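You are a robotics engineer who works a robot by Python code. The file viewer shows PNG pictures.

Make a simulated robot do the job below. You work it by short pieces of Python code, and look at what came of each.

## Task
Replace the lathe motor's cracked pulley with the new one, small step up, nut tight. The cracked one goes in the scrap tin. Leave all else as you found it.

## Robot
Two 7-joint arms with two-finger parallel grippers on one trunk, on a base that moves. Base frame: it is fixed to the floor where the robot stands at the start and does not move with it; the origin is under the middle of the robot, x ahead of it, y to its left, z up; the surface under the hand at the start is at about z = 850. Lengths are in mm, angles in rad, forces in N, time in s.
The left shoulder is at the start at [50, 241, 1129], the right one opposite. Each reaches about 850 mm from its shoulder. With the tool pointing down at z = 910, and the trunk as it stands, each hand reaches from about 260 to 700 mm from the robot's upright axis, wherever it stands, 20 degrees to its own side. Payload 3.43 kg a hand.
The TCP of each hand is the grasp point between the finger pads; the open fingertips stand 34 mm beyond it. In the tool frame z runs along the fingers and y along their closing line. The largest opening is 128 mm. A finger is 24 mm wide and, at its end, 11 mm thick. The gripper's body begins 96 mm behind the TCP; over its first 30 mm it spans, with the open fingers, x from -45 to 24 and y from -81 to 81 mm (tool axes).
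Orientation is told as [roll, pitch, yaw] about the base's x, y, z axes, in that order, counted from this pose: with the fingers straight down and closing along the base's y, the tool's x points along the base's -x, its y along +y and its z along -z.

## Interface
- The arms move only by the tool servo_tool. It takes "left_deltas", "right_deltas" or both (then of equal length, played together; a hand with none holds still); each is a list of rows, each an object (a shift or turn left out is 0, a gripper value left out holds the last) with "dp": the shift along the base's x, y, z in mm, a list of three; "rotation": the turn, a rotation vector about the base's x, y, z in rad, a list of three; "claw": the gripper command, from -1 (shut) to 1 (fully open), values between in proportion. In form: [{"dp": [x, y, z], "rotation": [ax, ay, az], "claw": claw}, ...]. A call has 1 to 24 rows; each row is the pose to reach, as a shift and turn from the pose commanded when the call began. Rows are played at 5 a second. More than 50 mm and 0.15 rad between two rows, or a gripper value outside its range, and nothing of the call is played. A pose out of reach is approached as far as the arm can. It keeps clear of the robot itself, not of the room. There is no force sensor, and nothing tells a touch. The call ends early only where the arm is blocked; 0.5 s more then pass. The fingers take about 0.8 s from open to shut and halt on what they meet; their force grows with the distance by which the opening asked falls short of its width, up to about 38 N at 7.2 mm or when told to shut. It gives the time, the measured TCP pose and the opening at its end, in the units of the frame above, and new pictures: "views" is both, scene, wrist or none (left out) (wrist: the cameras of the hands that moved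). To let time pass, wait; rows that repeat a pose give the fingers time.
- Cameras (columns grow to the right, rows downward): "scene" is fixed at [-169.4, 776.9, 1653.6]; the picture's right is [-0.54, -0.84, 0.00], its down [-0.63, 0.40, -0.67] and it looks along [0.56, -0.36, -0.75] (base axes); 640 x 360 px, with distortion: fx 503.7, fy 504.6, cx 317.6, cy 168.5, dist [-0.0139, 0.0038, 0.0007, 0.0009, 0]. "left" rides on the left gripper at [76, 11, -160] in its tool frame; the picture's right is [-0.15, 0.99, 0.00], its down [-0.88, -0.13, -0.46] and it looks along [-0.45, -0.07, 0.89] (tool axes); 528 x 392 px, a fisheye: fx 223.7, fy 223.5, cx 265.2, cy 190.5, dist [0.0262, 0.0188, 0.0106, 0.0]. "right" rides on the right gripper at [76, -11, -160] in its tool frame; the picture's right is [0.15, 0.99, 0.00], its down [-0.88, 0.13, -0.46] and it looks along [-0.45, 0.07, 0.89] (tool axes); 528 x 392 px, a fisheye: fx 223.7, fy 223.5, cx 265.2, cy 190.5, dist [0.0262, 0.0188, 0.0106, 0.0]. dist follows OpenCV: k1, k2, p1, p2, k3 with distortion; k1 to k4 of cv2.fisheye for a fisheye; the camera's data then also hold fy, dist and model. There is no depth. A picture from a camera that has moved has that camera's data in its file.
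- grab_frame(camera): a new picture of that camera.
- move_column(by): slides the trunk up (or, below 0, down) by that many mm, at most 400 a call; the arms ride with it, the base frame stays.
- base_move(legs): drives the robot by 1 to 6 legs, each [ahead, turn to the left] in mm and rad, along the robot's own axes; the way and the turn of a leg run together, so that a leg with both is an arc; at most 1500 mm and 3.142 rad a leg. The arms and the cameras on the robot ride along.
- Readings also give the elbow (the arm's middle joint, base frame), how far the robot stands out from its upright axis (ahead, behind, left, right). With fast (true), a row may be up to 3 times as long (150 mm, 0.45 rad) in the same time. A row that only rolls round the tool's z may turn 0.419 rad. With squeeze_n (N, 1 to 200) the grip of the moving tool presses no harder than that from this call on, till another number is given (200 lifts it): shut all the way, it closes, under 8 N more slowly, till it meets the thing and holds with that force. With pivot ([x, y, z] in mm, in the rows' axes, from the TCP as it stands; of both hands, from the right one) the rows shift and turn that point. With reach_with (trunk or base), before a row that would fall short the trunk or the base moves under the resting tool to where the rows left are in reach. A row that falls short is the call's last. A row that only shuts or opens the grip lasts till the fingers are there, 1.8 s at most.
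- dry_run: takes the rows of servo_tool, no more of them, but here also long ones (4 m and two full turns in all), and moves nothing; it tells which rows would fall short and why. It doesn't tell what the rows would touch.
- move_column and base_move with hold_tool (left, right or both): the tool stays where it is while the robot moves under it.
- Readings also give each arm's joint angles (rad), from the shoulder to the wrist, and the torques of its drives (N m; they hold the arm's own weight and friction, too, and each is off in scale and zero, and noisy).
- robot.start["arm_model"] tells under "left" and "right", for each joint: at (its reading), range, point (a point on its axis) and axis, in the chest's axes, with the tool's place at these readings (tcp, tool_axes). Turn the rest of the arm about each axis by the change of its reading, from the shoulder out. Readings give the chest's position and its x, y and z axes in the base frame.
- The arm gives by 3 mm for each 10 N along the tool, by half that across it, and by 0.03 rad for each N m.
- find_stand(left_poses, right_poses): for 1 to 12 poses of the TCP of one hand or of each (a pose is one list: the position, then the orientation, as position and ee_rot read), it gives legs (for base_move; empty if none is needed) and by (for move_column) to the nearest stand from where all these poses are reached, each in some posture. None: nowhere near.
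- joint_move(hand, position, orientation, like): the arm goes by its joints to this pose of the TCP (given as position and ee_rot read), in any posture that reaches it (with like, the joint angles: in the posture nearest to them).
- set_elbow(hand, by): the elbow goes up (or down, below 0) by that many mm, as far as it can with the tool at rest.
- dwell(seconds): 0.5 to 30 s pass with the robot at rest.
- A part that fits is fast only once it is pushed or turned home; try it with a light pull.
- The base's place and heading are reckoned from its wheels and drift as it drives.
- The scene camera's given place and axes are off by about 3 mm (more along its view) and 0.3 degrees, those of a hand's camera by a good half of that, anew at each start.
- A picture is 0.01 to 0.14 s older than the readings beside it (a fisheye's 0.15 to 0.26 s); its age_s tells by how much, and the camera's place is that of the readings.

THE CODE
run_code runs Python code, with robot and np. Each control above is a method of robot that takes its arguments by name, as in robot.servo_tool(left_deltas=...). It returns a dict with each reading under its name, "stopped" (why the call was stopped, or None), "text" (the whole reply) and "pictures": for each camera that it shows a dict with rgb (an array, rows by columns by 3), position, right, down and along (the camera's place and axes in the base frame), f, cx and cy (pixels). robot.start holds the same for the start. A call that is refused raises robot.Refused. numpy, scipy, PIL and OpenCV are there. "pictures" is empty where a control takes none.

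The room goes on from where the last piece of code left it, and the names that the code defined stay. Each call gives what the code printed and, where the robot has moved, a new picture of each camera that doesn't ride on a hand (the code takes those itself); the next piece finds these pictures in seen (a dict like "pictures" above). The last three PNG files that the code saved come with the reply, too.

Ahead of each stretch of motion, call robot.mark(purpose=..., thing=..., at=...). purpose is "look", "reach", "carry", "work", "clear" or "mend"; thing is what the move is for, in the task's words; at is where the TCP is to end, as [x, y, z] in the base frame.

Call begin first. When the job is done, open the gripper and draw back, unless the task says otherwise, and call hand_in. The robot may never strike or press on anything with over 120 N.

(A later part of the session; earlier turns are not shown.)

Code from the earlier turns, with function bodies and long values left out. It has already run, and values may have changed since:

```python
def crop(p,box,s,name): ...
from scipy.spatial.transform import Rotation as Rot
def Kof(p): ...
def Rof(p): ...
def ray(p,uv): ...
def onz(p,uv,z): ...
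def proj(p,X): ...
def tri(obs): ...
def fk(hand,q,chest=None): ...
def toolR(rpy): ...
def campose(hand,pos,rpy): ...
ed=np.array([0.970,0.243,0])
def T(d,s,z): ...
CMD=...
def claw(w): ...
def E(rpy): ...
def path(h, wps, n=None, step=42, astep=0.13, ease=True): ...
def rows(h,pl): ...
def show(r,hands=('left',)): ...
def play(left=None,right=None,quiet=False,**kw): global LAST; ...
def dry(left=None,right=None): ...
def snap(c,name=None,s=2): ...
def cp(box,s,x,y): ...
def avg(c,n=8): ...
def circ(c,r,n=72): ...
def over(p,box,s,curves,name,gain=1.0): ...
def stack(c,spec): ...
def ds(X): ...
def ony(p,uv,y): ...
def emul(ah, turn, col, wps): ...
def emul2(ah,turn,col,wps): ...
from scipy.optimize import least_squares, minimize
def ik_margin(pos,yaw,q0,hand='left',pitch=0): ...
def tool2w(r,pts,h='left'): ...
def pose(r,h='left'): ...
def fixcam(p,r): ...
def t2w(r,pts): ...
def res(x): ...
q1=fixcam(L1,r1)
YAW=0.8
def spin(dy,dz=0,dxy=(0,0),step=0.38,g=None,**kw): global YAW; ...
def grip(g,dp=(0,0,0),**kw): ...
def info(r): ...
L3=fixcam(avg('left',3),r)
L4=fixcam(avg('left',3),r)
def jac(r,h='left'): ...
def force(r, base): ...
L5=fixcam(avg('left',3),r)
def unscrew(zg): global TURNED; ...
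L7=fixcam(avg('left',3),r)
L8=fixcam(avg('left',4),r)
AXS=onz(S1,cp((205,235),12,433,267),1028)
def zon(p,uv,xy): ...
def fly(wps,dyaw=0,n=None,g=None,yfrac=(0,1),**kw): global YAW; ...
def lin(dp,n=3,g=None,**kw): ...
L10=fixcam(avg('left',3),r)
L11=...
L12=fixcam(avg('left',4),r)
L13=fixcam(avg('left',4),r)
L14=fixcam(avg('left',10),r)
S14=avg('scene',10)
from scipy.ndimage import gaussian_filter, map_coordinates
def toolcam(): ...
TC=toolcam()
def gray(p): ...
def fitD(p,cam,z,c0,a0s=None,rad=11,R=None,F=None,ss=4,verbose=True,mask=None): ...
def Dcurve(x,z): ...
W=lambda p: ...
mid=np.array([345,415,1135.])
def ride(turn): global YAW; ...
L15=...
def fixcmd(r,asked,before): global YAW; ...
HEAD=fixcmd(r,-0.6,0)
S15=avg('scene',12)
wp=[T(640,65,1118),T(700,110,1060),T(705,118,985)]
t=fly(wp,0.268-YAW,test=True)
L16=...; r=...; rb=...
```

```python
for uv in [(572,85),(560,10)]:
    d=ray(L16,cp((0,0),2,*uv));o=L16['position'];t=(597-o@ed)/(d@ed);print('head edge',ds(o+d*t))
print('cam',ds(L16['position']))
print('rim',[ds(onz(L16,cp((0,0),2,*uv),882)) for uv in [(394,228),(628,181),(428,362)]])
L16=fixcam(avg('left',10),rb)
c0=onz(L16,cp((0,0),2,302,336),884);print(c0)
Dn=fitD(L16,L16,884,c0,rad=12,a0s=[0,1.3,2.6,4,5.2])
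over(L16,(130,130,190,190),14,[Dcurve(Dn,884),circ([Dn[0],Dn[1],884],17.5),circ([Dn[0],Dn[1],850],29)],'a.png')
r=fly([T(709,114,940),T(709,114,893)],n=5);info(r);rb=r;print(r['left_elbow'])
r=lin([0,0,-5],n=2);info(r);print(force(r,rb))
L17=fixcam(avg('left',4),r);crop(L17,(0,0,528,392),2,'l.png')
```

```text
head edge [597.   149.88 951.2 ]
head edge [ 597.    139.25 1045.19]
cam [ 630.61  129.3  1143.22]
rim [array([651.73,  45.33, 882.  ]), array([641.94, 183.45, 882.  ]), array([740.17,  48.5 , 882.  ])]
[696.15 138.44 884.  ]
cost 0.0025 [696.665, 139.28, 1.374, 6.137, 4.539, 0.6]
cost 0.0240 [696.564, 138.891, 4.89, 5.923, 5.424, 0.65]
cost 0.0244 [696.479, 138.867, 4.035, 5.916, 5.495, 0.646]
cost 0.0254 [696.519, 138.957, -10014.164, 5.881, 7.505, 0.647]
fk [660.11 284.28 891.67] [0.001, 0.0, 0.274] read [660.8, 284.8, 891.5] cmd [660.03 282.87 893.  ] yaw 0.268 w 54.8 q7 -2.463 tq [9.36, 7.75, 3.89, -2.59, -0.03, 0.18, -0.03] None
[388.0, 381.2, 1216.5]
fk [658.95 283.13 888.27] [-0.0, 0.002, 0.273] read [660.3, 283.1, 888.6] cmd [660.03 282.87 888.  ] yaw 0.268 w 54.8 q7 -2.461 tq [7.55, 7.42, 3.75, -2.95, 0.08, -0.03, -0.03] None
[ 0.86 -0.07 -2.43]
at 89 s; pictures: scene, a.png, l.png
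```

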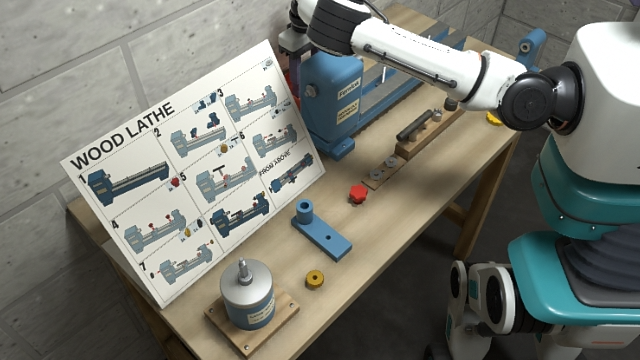

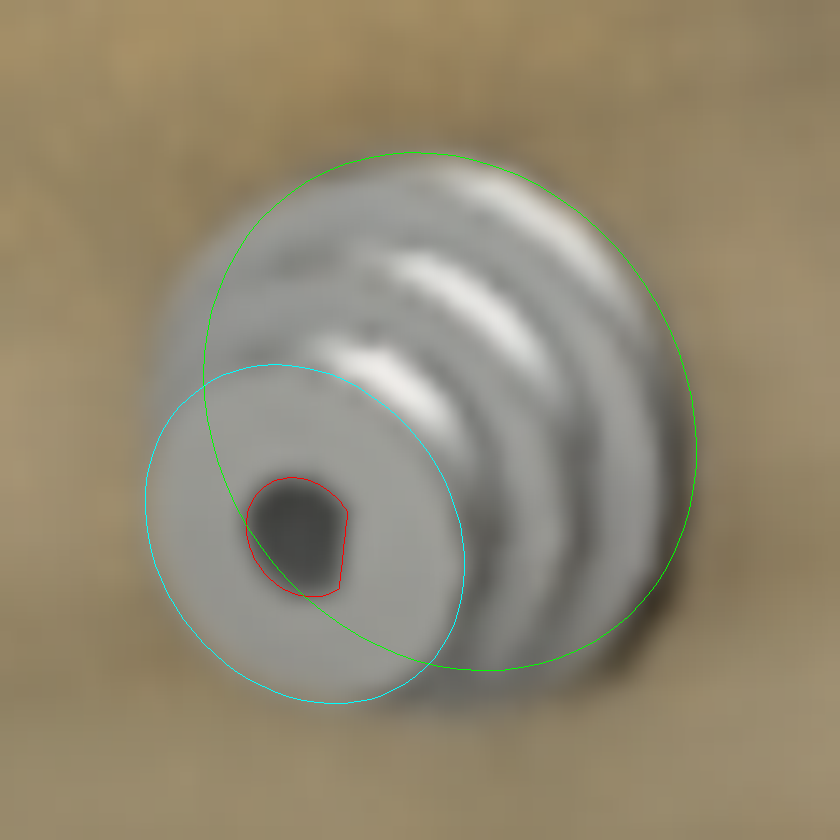

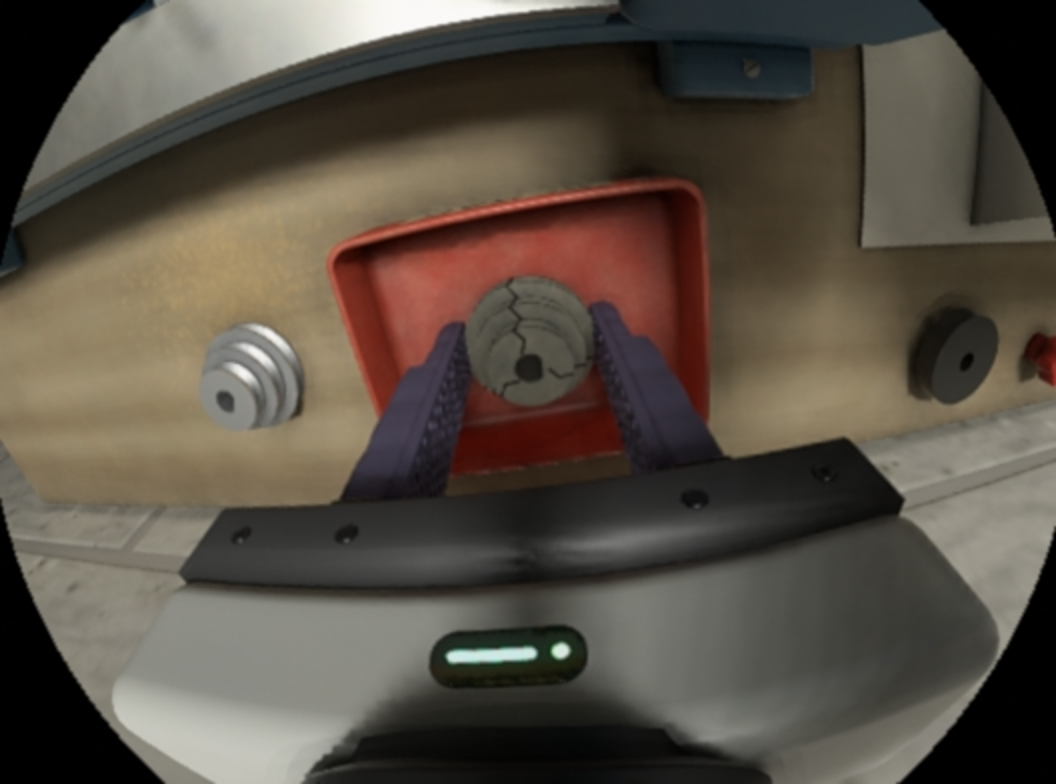

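```python
L17=fixcam(avg('left',10),r)
D17=fitD(L17,L17,884,onz(L17,cp((0,0),2,225,401),884),rad=12,a0s=[1.37])
NP,e=tri([(L16,proj(L16,[Dn[0],Dn[1],884])),(L17,proj(L17,[D17[0],D17[1],884]))]);print(NP,e)
robot.mark(purpose='clear',thing='cracked pulley in the scrap tin',at=list(T(709,114,950)))
r=lin([0,0,-1.2],n=1,g=-1);info(r);print(force(r,rb))
r=grip(claw(70));info(r)
robot.mark(purpose='reach',thing='new pulley',at=[696.5,139,887])
wp=[T(709,114,935),T(709,95,962),T(709,10,962),[NP[0]+0.5,NP[1]-0.8,935]]
t=fly(wp,-0.2-YAW,g=claw(76),yfrac=(0.35,1),n=9,test=True);print(t)
if 'every row' in t:
    r=fly(wp,-0.2-YAW,g=claw(76),yfrac=(0.35,1),n=9);info(r);print(r['left_elbow'],r['left_joint angles'])
    L18=fixcam(avg('left',10),r);crop(L18,(0,0,528,392),2,'l.png');r18=r
    D18=fitD(L18,L18,884,NP,rad=12,a0s=[1.37])
    over(L18,(225,125,305,205),11,[Dcurve(D18,884),circ([D18[0],D18[1],884],17.5),circ([D18[0],D18[1],850],28.5)],'a.png')
```

```text
cost 0.0056 [697.421, 137.282, 1.353, 6.188, 4.615, 0.585]
[694.02 141.94 889.32] [array([-0.2, -0.2]), array([0.2, 0.3])]
fk [659.08 283.73 888.36] [0.001, 0.001, 0.272] read [660.3, 283.1, 888.6] cmd [660.03 282.87 886.8 ] yaw 0.268 w 54.8 q7 -2.463 tq [6.91, 6.9, 3.26, -1.82, -0.08, -0.47, 0.07] None
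[ 2.42  0.45 -6.36]
fk [659.14 282.52 887.95] [0.0, 0.0, 0.263] read [660.1, 283.6, 888.1] cmd [660.03 282.87 886.8 ] yaw 0.268 w 69.7 q7 -2.468 tq [6.85, 7.38, 3.18, -2.35, 0.06, 0.14, -0.01] None
every row is in reach
fk [690.49 139.96 932.16] [0.004, 0.001, -0.204] read [690.9, 140.9, 931.4] cmd [694.52 141.14 935.  ] yaw -0.200 w 75.5 q7 -2.775 tq [12.09, 4.67, 3.26, -4.27, 0.12, 0.02, 0.03] None
[438.0, 282.7, 1251.3] [-0.845, 2.257, 0.422, 1.237, -0.955, 1.26, -2.775]
cost 0.0291 [696.603, 140.407, -4462.319, 6.039, 6.342, 0.744]
at 93 s; pictures: scene, l.png, a.png
```

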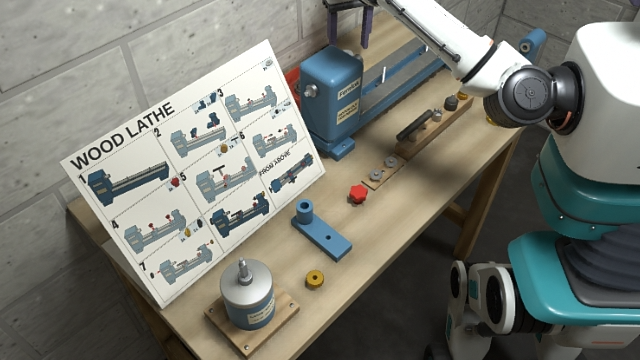

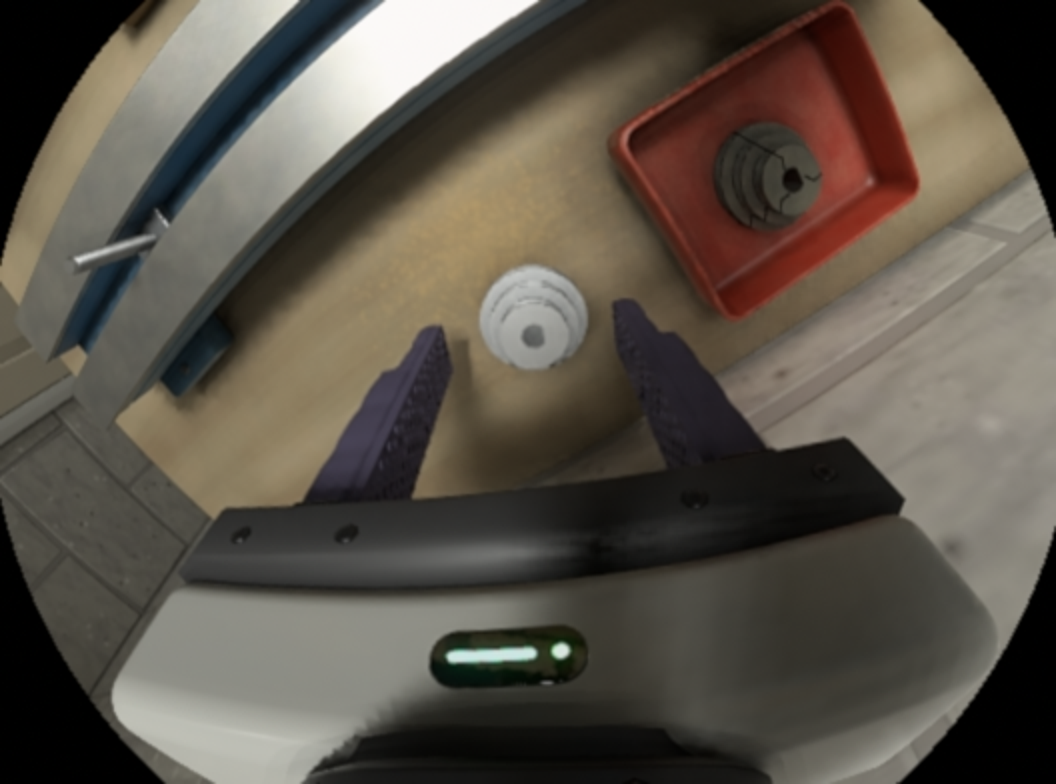

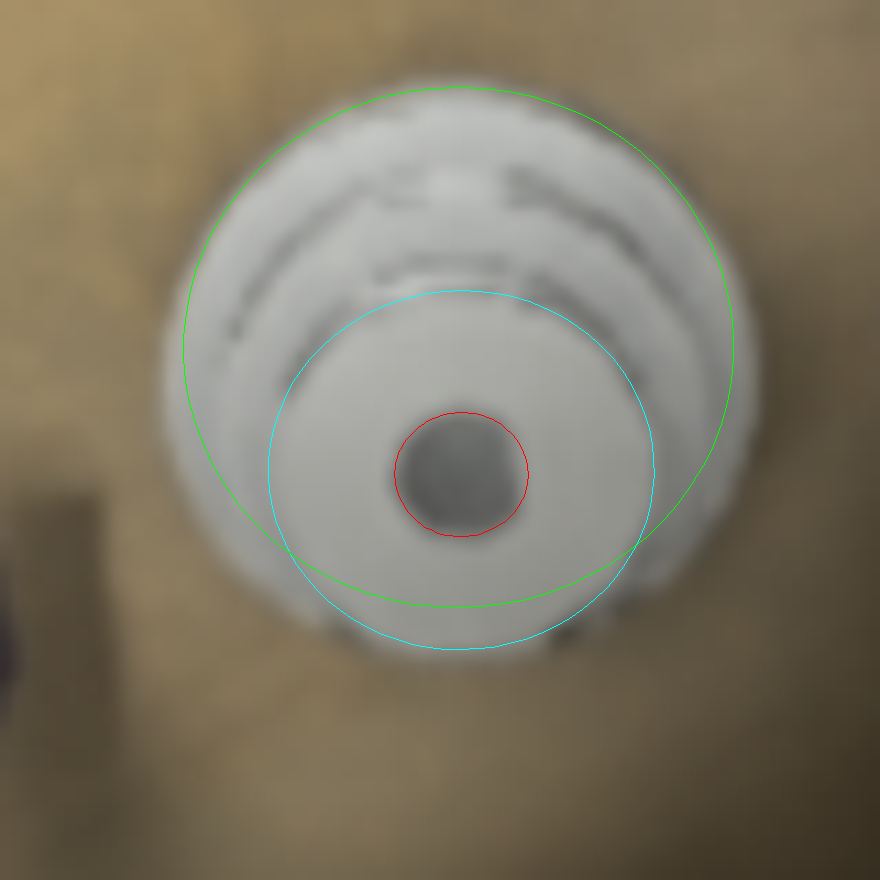

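```python
D18=fitD(L18,L18,884.5,[696.4,140.4],rad=12,a0s=[1.2,1.5],R=6.2,F=4.7)
t18,R18=pose(r18)
want=np.array([D18[0],D18[1],0])-toolR([0,0,-0.2])@np.array([-1.2,0.3,0])
d=want-t18;d[2]=888.3-t18[2];print(d)
r=fly([CMD['left']['p']+d*[1,1,0.5],CMD['left']['p']+d],n=4,g=claw(72));info(r);rb=r
L19=fixcam(avg('left',10),r)
D19=fitD(L19,TC,4,(-1,0),rad=11,a0s=[1.4,1.7])
q=dict(TC);q['rgb']=L19['rgb'];over(q,(205,110,325,230),7,[Dcurve(D19,4),circ([D19[0],D19[1],4],17.5),np.array([[0,0,4]])],'a.png')
```

```text
cost 0.0110 [696.467, 140.713, 1.38, 6.2, 4.701, 0.687]
cost 0.0110 [696.467, 140.713, 1.38, 6.2, 4.701, 0.687]
[  4.74   0.69 -43.86]
fk [697.38 141.19 888.7 ] [0.005, 0.003, -0.203] read [698.2, 141.4, 889.3] cmd [699.26 141.83 891.14] yaw -0.200 w 72.6 q7 -2.796 tq [13.6, 3.61, 2.57, -3.69, -0.18, -0.07, 0.08] None
cost 0.0444 [2.764, -0.583, -2.237, 5.933, 5.603, 0.792]
cost 0.0449 [2.863, -0.561, -0.621, 5.926, 5.656, 0.795]
at 94 s; pictures: scene, a.png
```

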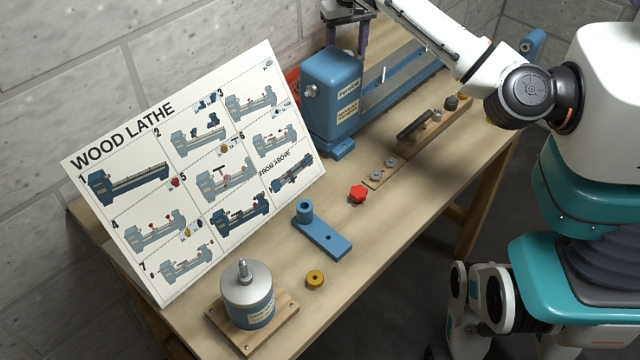

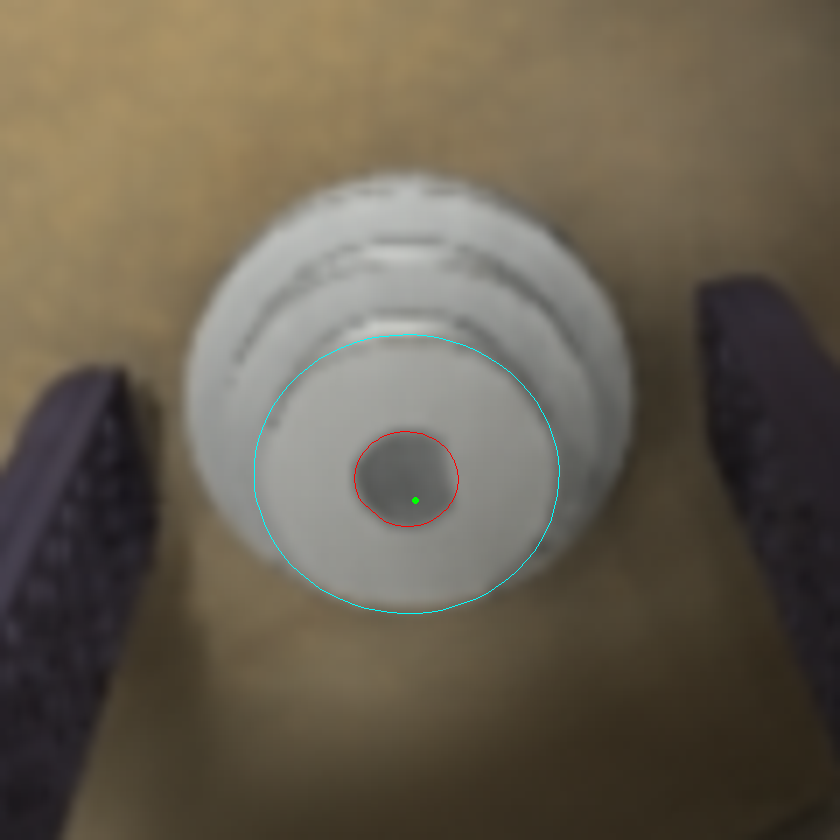

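```python
dp=toolR([0,0,-0.2])@np.array([3.0,-0.7,0])+[0,0,-0.5]
r=lin(dp,n=2,g=claw(64));info(r)
r=grip(-1);info(r);r20=r
L20=fixcam(avg('left',10),r)
D20=fitD(L20,TC,3,(0,0),rad=11,a0s=[1.4,1.7],R=6.3,F=4.8)
q=dict(TC);q['rgb']=L20['rgb'];over(q,(205,110,325,230),7,[Dcurve(D20,3),circ([D20[0],D20[1],3],17.5),np.array([[0,0,3]])],'a.png')
```

```text
fk [695.13 141.61 888.85] [0.003, -0.0, -0.202] read [695.7, 142.5, 888.3] cmd [696.18 141.74 890.64] yaw -0.200 w 63.8 q7 -2.786 tq [12.25, 4.3, 2.94, -3.97, 0.0, 0.04, 0.0] None
fk [694.8  141.47 888.16] [0.003, 0.001, -0.203] read [695.8, 142.4, 888.2] cmd [696.18 141.74 890.64] yaw -0.200 w 54.9 q7 -2.787 tq [12.7, 4.05, 3.02, -3.83, 0.02, 0.1, 0.02] None
cost 0.0395 [-1.796, 1.003, 1.479, 6.294, 4.8, 0.606]
cost 0.0395 [-1.796, 1.003, 1.479, 6.294, 4.8, 0.606]
at 96 s; pictures: scene, a.png
```

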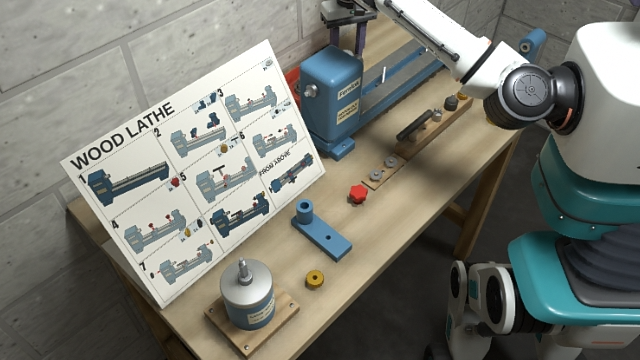

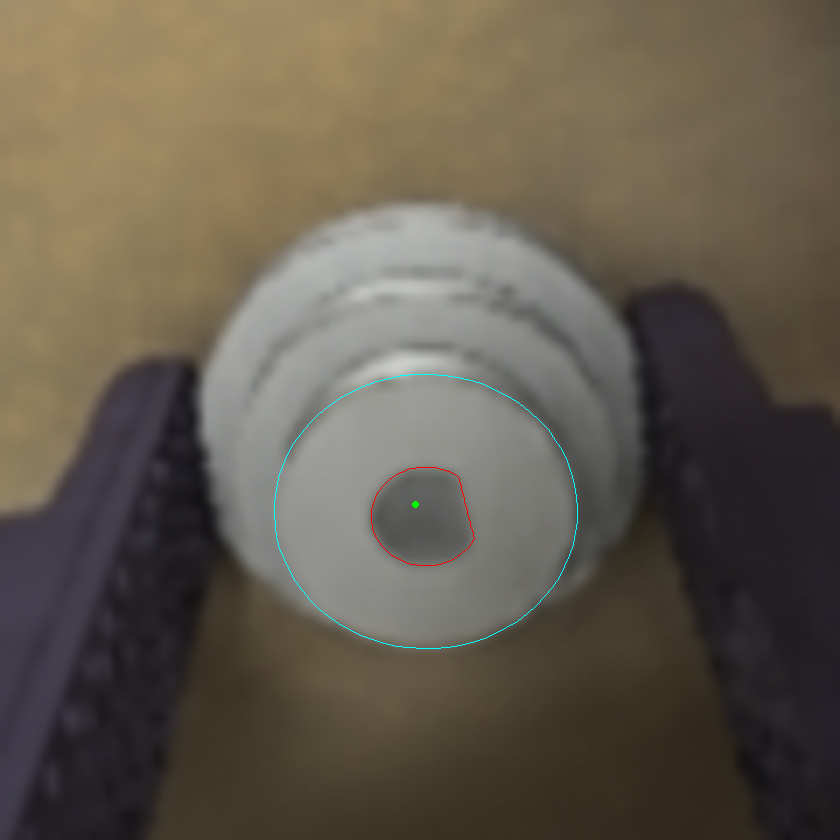

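```python
robot.mark(purpose='carry',thing='new pulley to the motor shaft',at=[216,660,1085])
p0=CMD['left']['p']
wp=[p0+[-3,0,50],[665,144,1030],[590,152,1110],[515.6,159.4,1135]]
t=fly(wp,0.6-YAW,yfrac=(0.1,1),test=True);print(t)
if 'every row' in t:
    r=fly(wp,0.6-YAW,yfrac=(0.1,1));info(r)
    L21=fixcam(avg('left',10),r);D21=fitD(L21,TC,3,(-1.8,1),rad=10,a0s=[1.5])
    if not r['stopped'] and r['left_grip_width']>50:
        r=ride(0.6);HEAD=fixcmd(r,0.6,HEAD);info(r);print(HEAD)
        L22=fixcam(avg('left',10),r);crop(L22,(0,0,528,392),2,'l.png');r22=r
        D22=fitD(L22,TC,3,(-1.8,1),rad=10,a0s=[1.5])
        q=dict(TC);q['rgb']=L22['rgb'];over(q,(238,160,292,210),17,[Dcurve(D22,3),circ([D22[0],D22[1],3],17.5),np.array([[0,0,3]])],'a.png')
```

```text
every row is in reach
fk [ 515.36  162.31 1133.46] [-0.003, -0.002, 0.604] read [516.0, 162.6, 1134.8] cmd [ 515.6  159.4 1135. ] yaw 0.600 w 54.9 q7 -1.717 tq [5.86, 6.06, 3.59, -4.89, 0.11, 0.1, -0.04] None
cost 0.0492 [-1.974, 0.861, 1.557, 6.18, 4.715, 0.621]
None [0.1, 0.9, -0.011] [-0.2, 0.7, 1127.7] [[0.9999, -0.0123, 0.0], [0.0123, 0.9999, -0.0002], [0.0, 0.0002, 1.0]]
fk [ 348.79  413.16 1133.92] [-0.001, -0.003, 1.167] read [349.3, 411.5, 1133.9] cmd [ 350.07  410.74 1135.  ] yaw 1.165 w 54.9 q7 -1.719 tq [6.72, 5.28, 3.22, -4.81, 0.01, 0.02, 0.0] None
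-0.012300609704216564
cost 0.0505 [-1.974, 0.832, 1.546, 6.176, 4.787, 0.598]
at 101 s; pictures: scene, l.png, a.png
```

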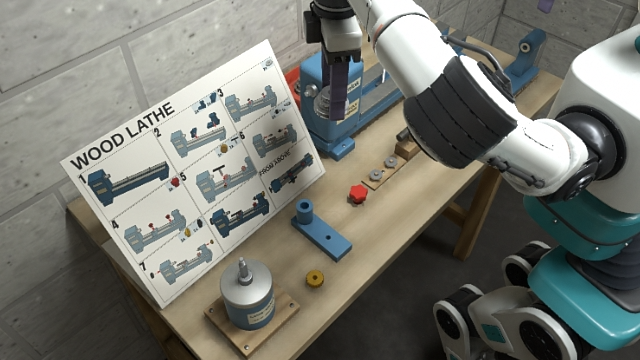

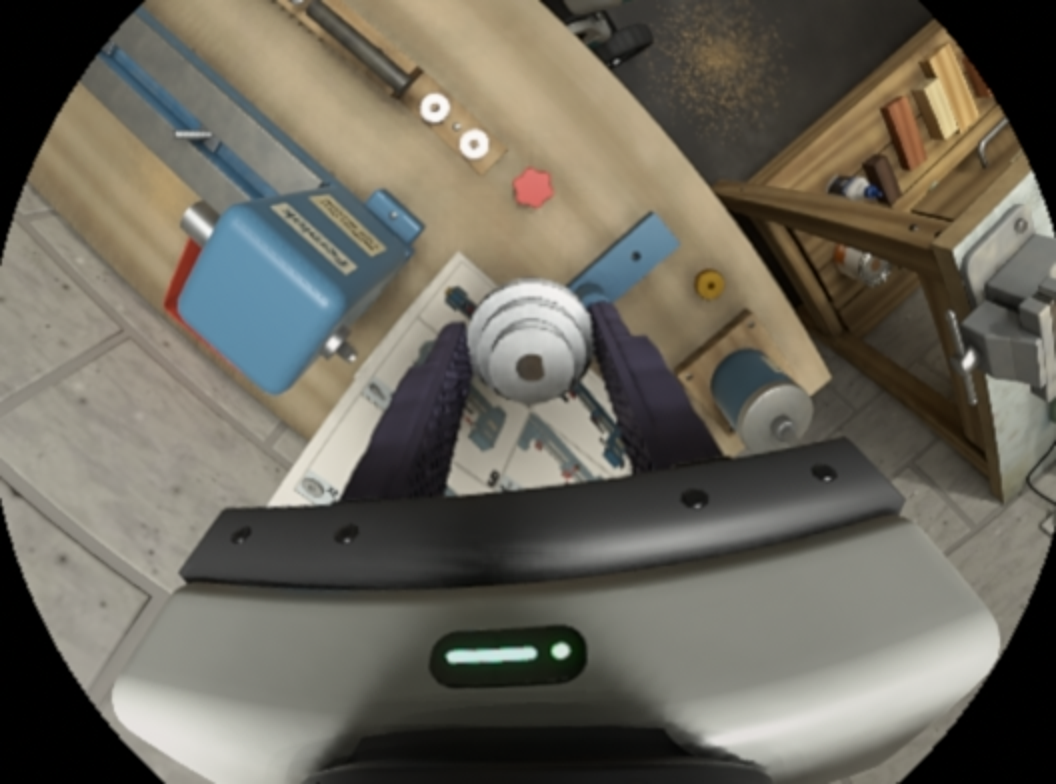

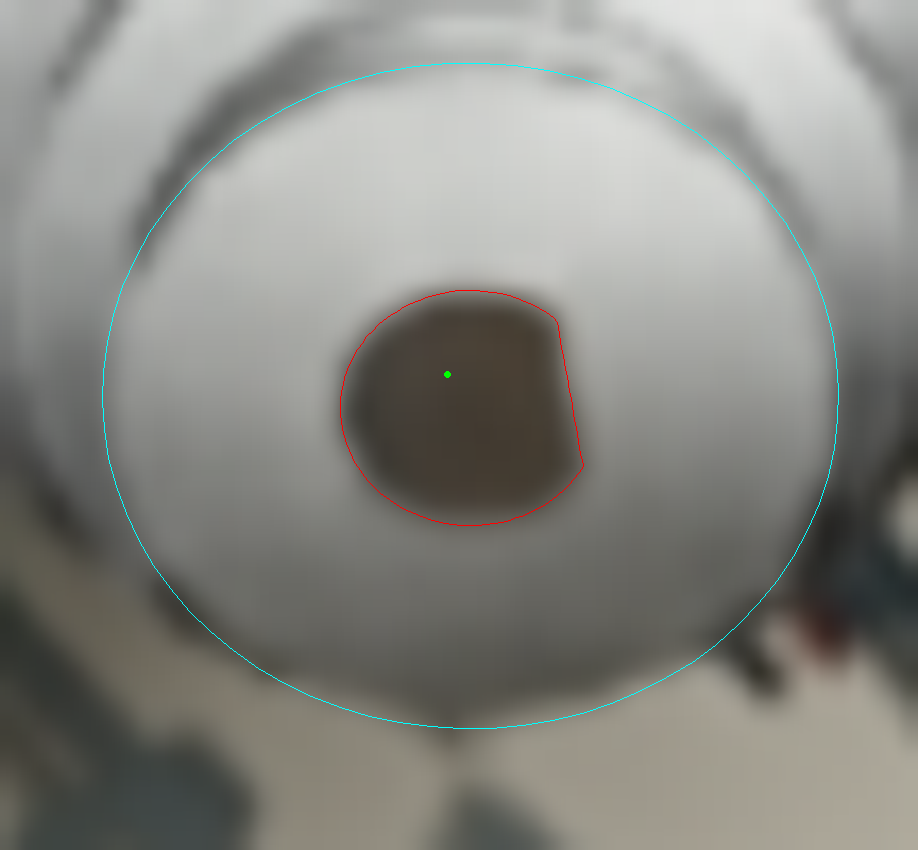

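```python
nutW=onz(L10,proj(TC,[0,0,19.3]),868);print('nut ref',nutW)
ref={'knob':onz(q1,cp((0,0),2,220,170),876),'washer':onz(q1,cp((0,0),2,175,163),866.7),'banjo hole':onz(q1,cp((0,0),2,330,178),864),'nut':np.array([209.8,538.3,868]),'tip':np.array([216.1,660.2,1023])}
A=[];B=[]
for n,uv in [('knob',(533,187)),('washer',(474,144)),('banjo hole',(636,257)),('nut',(711,286))]:
    X=onz(L22,cp((0,0),2,*uv),ref[n][2]);print(n,X,ref[n],X-ref[n]);A.append(ref[n][:2]);B.append(X[:2])
A=np.array(A);B=np.array(B)
crop(L22,(335,125,425,235),9,'a.png')
```

```text
nut ref [210.34 538.36 868.  ]
knob [316.41 364.81 876.  ] [316.2  362.48 876.  ] [0.21 2.32 0.  ]
washer [340.7  302.04 866.7 ] [341.48 300.   866.7 ] [-0.78  2.04  0.  ]
banjo hole [264.96 473.92 864.  ] [266.23 468.   864.  ] [-1.26  5.92  0.  ]
nut [209.09 537.89 868.  ] [209.8 538.3 868. ] [-0.71 -0.41  0.  ]
at 101 s; pictures: a.png
```

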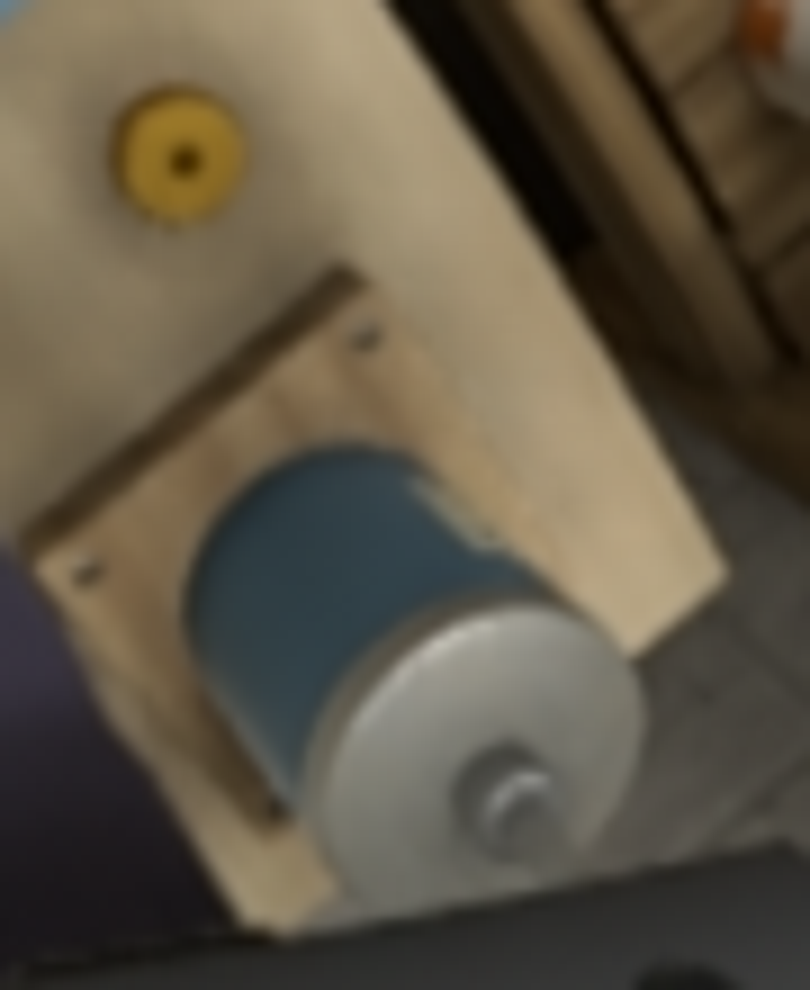

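```python
wp=[[290,530,1130],[228,638,1105],[217,658.6,1080],[217,658.6,1068]]
t=fly(wp,1.80-YAW,yfrac=(0,0.85),test=True);print(t)
if 'every row' in t:
    r=fly(wp,1.80-YAW,yfrac=(0,0.85));info(r);rb=r
    L23=fixcam(avg('left',10),r);S23=avg('scene',10)
    crop(L23,(205,100,325,220),8,'a.png');crop(S23,(205,215,295,305),11,'c.png')
def capedge(p,c,Rr,Z,half=75):
    g=gaussian_filter(gray(p),0.5);t,Rm=pose(p['r']);a0=np.arctan2(Rm[1,0],Rm[0,0]);out=[]
    for a in a0+np.radians(np.arange(-half,half+1,3)):
        rr=np.linspace(Rr-4,Rr+4,81);X=np.c_[c[0]+rr*np.cos(a),c[1]+rr*np.sin(a),np.full(81,Z)];u=proj(p,X)
        v=map_coordinates(g,[u[:,1],u[:,0]],order=3);dv=np.gradient(v);i=np.argmin(dv)
        if 3<i<77: out.append(np.r_[X[i],-dv[i]])
    return np.array(out)
def capfit(p,Rr=40,Z=960,free=False):
    t,Rm=pose(p['r']);c=t[:2].copy()
    for it in range(2):
        e=capedge(p,c,Rr,Z);w=np.clip(e[:,3]/np.median(e[:,3]),0,1.5)
        s=least_squares(lambda x:w*(np.linalg.norm(e[:,:2]-x[:2],axis=1)-(x[2] if free else Rr)),[c[0],c[1],Rr],loss='soft_l1',f_scale=0.2);c=s.x[:2]
    tl=Rm.T@(np.array([c[0],c[1],min(t[2]-20,1023)])-t)
    return c,s.x[2],tl,np.std(s.fun)
for n,p in dict(L11=L11,L12=L12,L13=L13,L3=L3,L4=L4,L5=L5,L7=L7,L8=L8,L14=L14,L23=L23).items():
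    print(n,'z %.1f'%pose(p['r'])[0][2],capfit(p,39.5,961),capfit(p,39.5,961,True)[1:3])
```

```text
every row is in reach
fk [ 216.62  660.62 1067.14] [0.005, -0.003, 1.8] read [216.8, 660.3, 1070.8] cmd [ 217.   658.6 1068. ] yaw 1.800 w 54.9 q7 -1.819 tq [1.89, 7.82, 3.98, -2.38, 0.06, -0.06, 0.02] None
L11 z 1011.9 (array([217.87, 657.9 ]), np.float64(39.5), array([ 0.24,  0.79, 20.  ]), np.float64(0.27994996383312)) (np.float64(38.07156398884939), array([ 1.78,  1.19, 19.99]))
L12 z 1011.9 (array([217.63, 657.71]), np.float64(39.5), array([ 0.28,  1.04, 20.  ]), np.float64(0.28239209146903904)) (np.float64(38.262099909424606), array([ 1.62,  1.38, 19.99]))
L13 z 1018.6 (array([217.48, 657.59]), np.float64(39.5), array([ 0.62,  0.74, 20.  ]), np.float64(0.2594710420193395)) (np.float64(38.56793061352556), array([ 1.63,  0.99, 19.99]))
L3 z 1050.3 (array([215.6 , 659.48]), np.float64(39.5), array([ 0.58,  0.31, 27.34]), np.float64(0.19615963439213938)) (np.float64(38.77501045667308), array([ 1.42,  0.36, 27.34]))
L4 z 1050.2 (array([217.89, 659.05]), np.float64(39.5), array([ 0.08,  0.72, 27.21]), np.float64(0.35892670862064796)) (np.float64(40.96128711633735), array([-1.48,  0.23, 27.21]))
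L5 z 1051.9 (array([216.05, 660.12]), np.float64(39.5), array([ 0.14,  0.01, 28.91]), np.float64(0.2075094501984638)) (np.float64(39.40464862918916), array([ 0.23, -0.03, 28.91]))
L7 z 1060.1 (array([216.59, 659.25]), np.float64(39.5), array([-0.15, -0.1 , 37.09]), np.float64(0.2123436292834795)) (np.float64(39.14992506932275), array([ 0.24, -0.14, 37.09]))
L8 z 1096.5 (array([217.34, 659.67]), np.float64(39.5), array([ 0.65,  1.2 , 73.45]), np.float64(0.20074147778635995)) (np.float64(39.184627495384916), array([ 1.  ,  1.16, 73.45]))
L14 z 1084.5 (array([216.71, 657.54]), np.float64(39.5), array([ 0.06, -1.43, 61.46]), np.float64(0.2208806172011858)) (np.float64(38.90005443556541), array([ 0.74, -1.32, 61.46]))
L23 z 1067.1 (array([215.84, 657.91]), np.float64(39.5), array([ 2.61,  1.17, 44.14]), np.float64(0.3817623120252529)) (np.float64(37.68709999723654), array([ 4.71,  1.44, 44.13]))
at 103 s; pictures: scene, a.png, c.png
```

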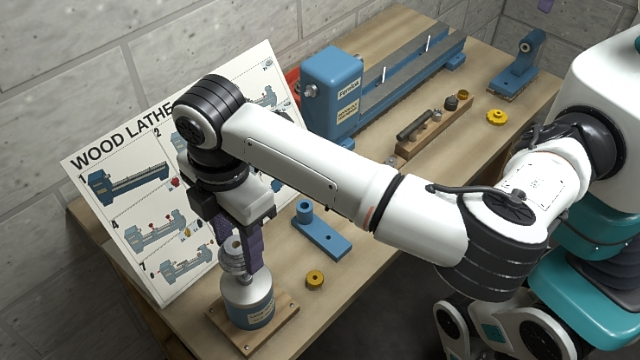

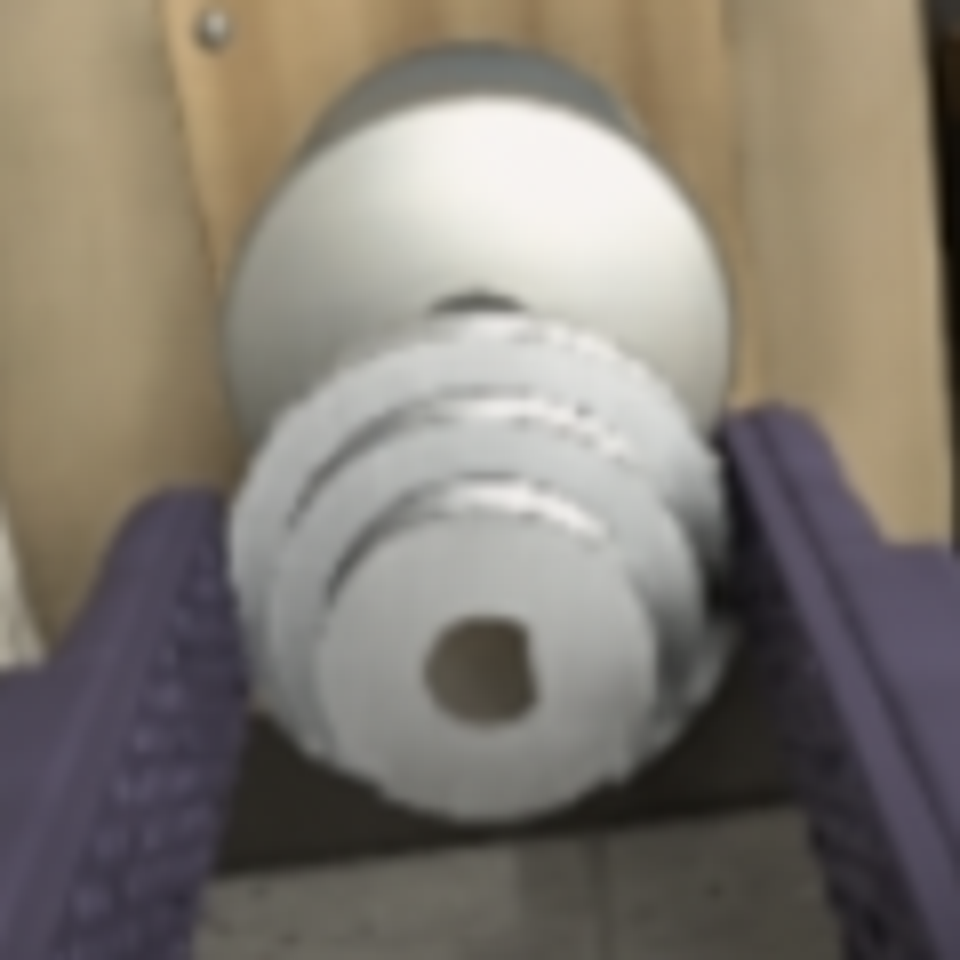

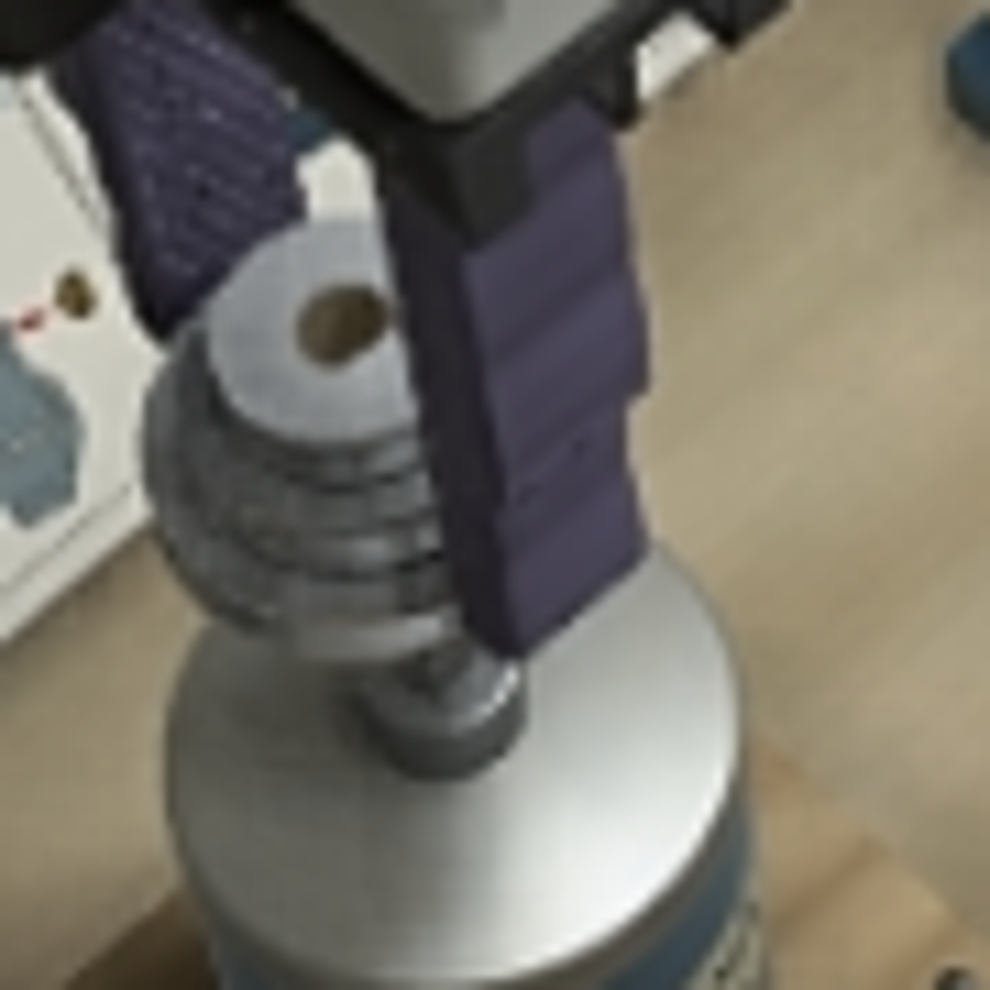

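```python
for n,p,uv in [('old',S14,(363,230)),('new',S23,(343,325))]:
    X=zon(p,cp((205,215),11,*uv),AXS);print(n,X,X[:2]-AXS[:2])
z=pose(rb)[0][2]-5.5
Ds=fitD(S23,S23,z,onz(S23,cp((205,215),11,343,325),z),rad=8.5,a0s=[3.39],R=6.2,F=4.7);print(Ds[:2]-AXS[:2])
print('needed shift',toolR([0,0,1.8])@np.array([3.5,-0.2,0]))
c=np.array([Ds[0],Ds[1]])
over(S23,(205,215,295,305),11,[Dcurve(Ds,z)]+stack(c,[(17.3,z),(28.5,z-23),(28.5,z-34)]),'a.png')
```

```text
old [ 215.83  659.1  1081.43] [-0.57 -1.86]
new [ 217.22  663.76 1062.27] [0.82 2.8 ]
cost 0.2158 [217.531, 663.832, 3.398, 6.2, 4.696, 0.227]
[1.13 2.87]
needed shift [ 0.99 -3.36  0.  ]
at 103 s; pictures: a.png
```

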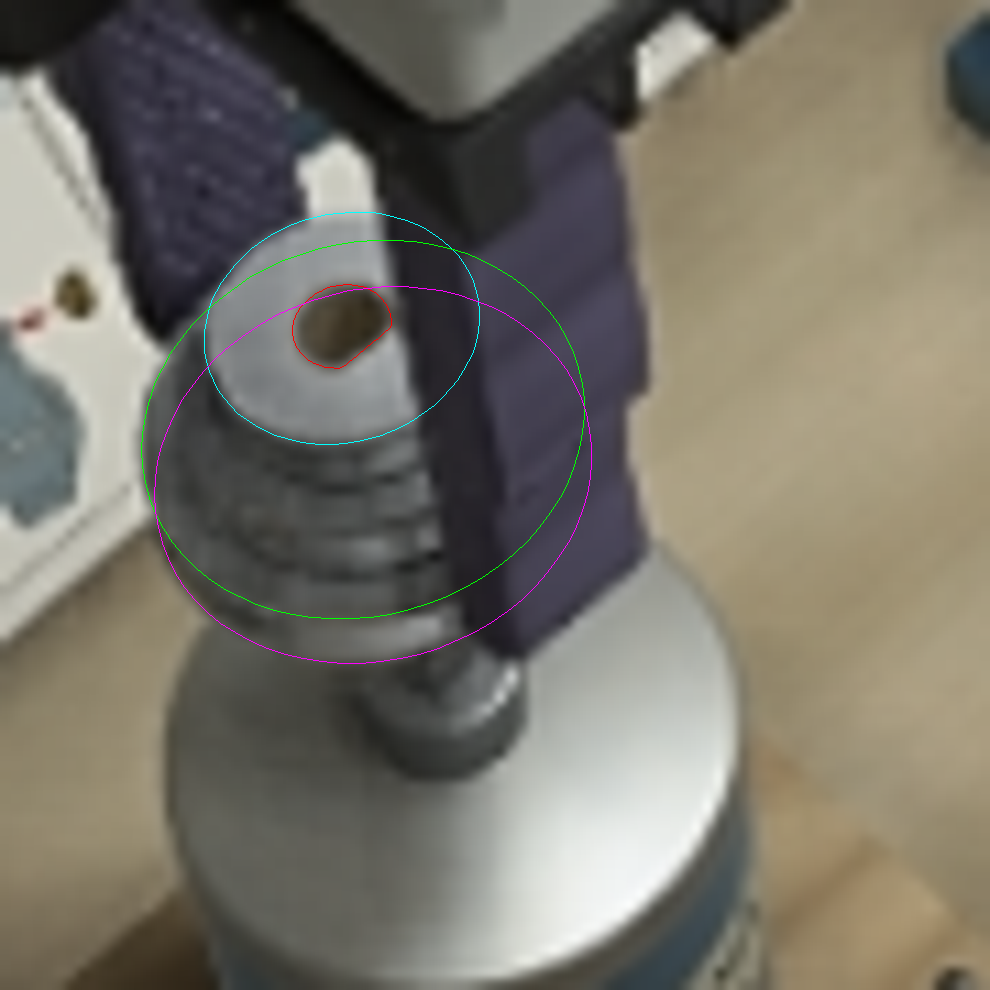

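```python
robot.mark(purpose='work',thing='new pulley: slide onto the shaft',at=[217,657,1015])
p0=CMD['left']['p']
r=play([(p0+d,CMD['left']['R'],-1.0) for d in ([0.5,-3.1,-2],[0.5,-3.1,-7],[0.5,-3.1,-12],[0.5,-3.1,-15])],quiet=True);info(r);print(force(r,rb))
L24=fixcam(avg('left',6),r);S24=avg('scene',6);print(capfit(L24,39.5,961))
z=pose(r)[0][2]-5.5
Ds=fitD(S24,S24,z,AXS,rad=8.5,a0s=[3.39],R=6.2,F=4.7);print(Ds[:2]-AXS[:2])
crop(L24,(205,100,325,220),8,'a.png');crop(S24,(205,215,295,305),11,'c.png')
```

```text
fk [ 214.76  657.39 1050.69] [0.004, -0.003, 1.802] read [215.0, 657.3, 1052.4] cmd [ 217.5  655.5 1053. ] yaw 1.800 w 54.9 q7 -1.803 tq [1.68, 7.58, 4.06, -3.24, 0.12, 0.0, -0.03] None
[-0.12 -0.12  0.66]
(array([214.3 , 659.53]), np.float64(39.5), array([-2.1 , -0.17, 27.7 ]), np.float64(0.3123365720991942))
cost 0.0276 [215.718, 659.94, 3.366, 6.204, 4.698, 0.292]
[-0.69 -1.02]
at 104 s; pictures: scene, a.png, c.png
```

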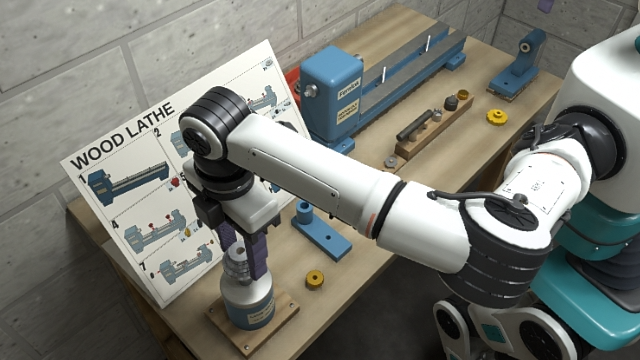

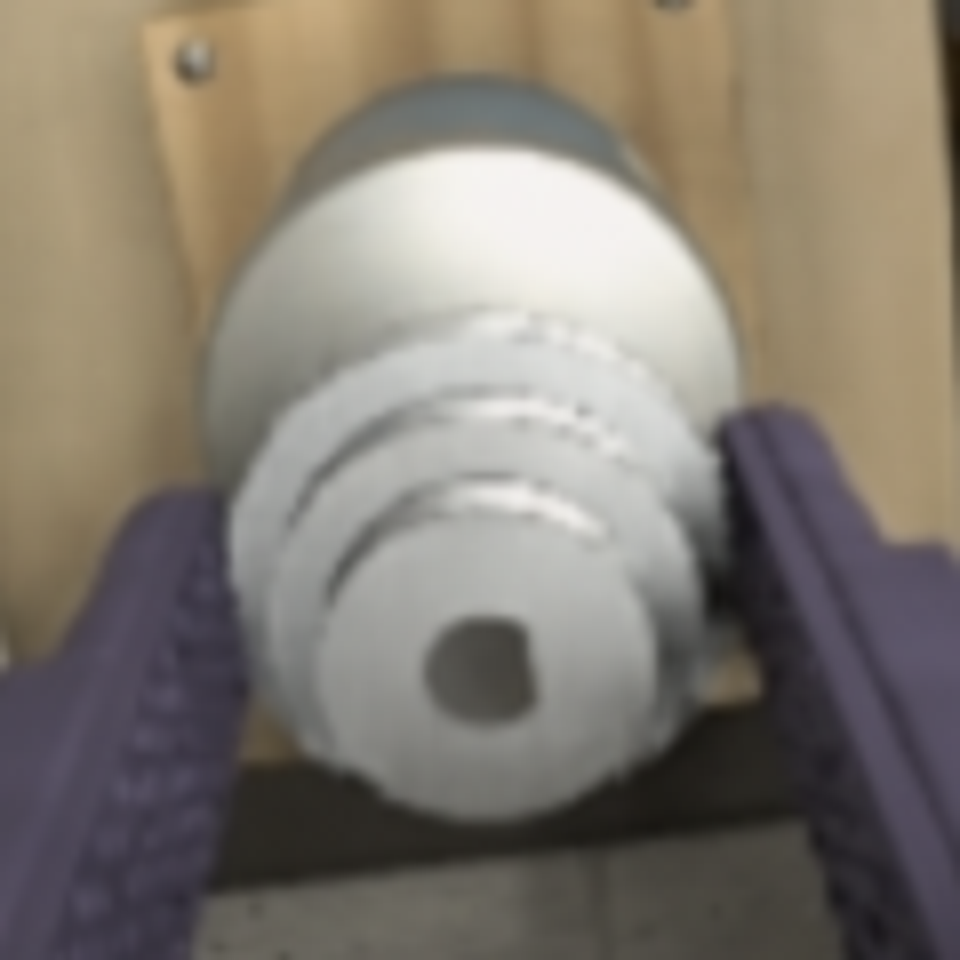

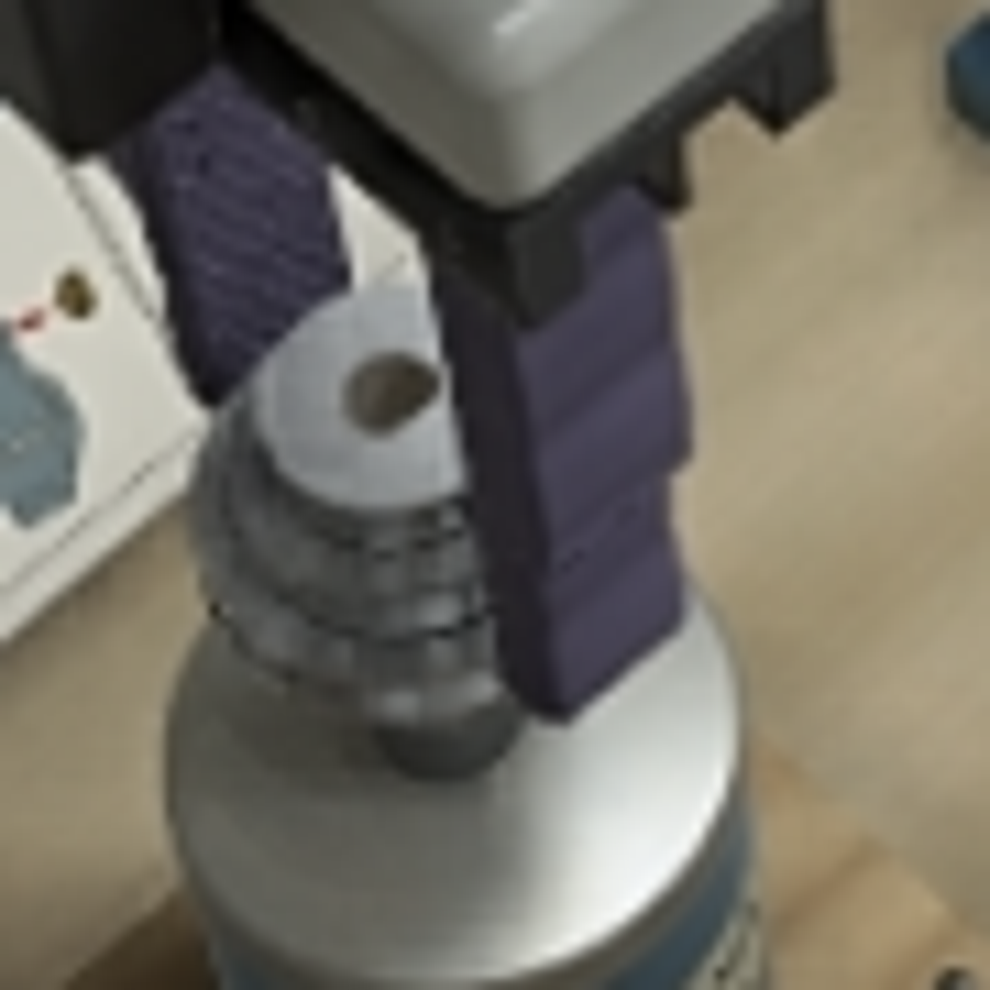

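```python
p0=CMD['left']['p']
r=play([(p0+d,CMD['left']['R'],-1.0) for d in ([0.9,1.0,-1],[0.9,1.0,-4],[0.9,1.0,-7],[0.9,1.0,-9])],quiet=True);info(r);print(force(r,rb))
L25=fixcam(avg('left',6),r);S25=avg('scene',6);print(capfit(L25,39.5,961))
print(fitD(L25,TC,3,(-1.8,1),rad=10,a0s=[1.5]))
crop(L25,(205,100,325,220),8,'a.png');crop(S25,(205,215,295,305),11,'c.png')
```

```text
fk [ 216.01  657.61 1044.43] [0.004, 0.001, 1.801] read [216.9, 658.7, 1044.7] cmd [ 218.4  656.5 1044. ] yaw 1.800 w 54.9 q7 -1.806 tq [0.98, 7.38, 4.1, -3.89, -1.02, -0.21, -0.04] None
[-1.12  3.9  -0.24]
(array([214.87, 658.4 ]), np.float64(39.5), array([-1.05,  0.83, 21.43]), np.float64(0.2474066325981176))
cost 0.0553 [-2.041, 0.82, 1.561, 6.171, 4.801, 0.72]
[-2.04  0.82  1.56  6.17  4.8   0.72]
at 106 s; pictures: scene, a.png, c.png
```

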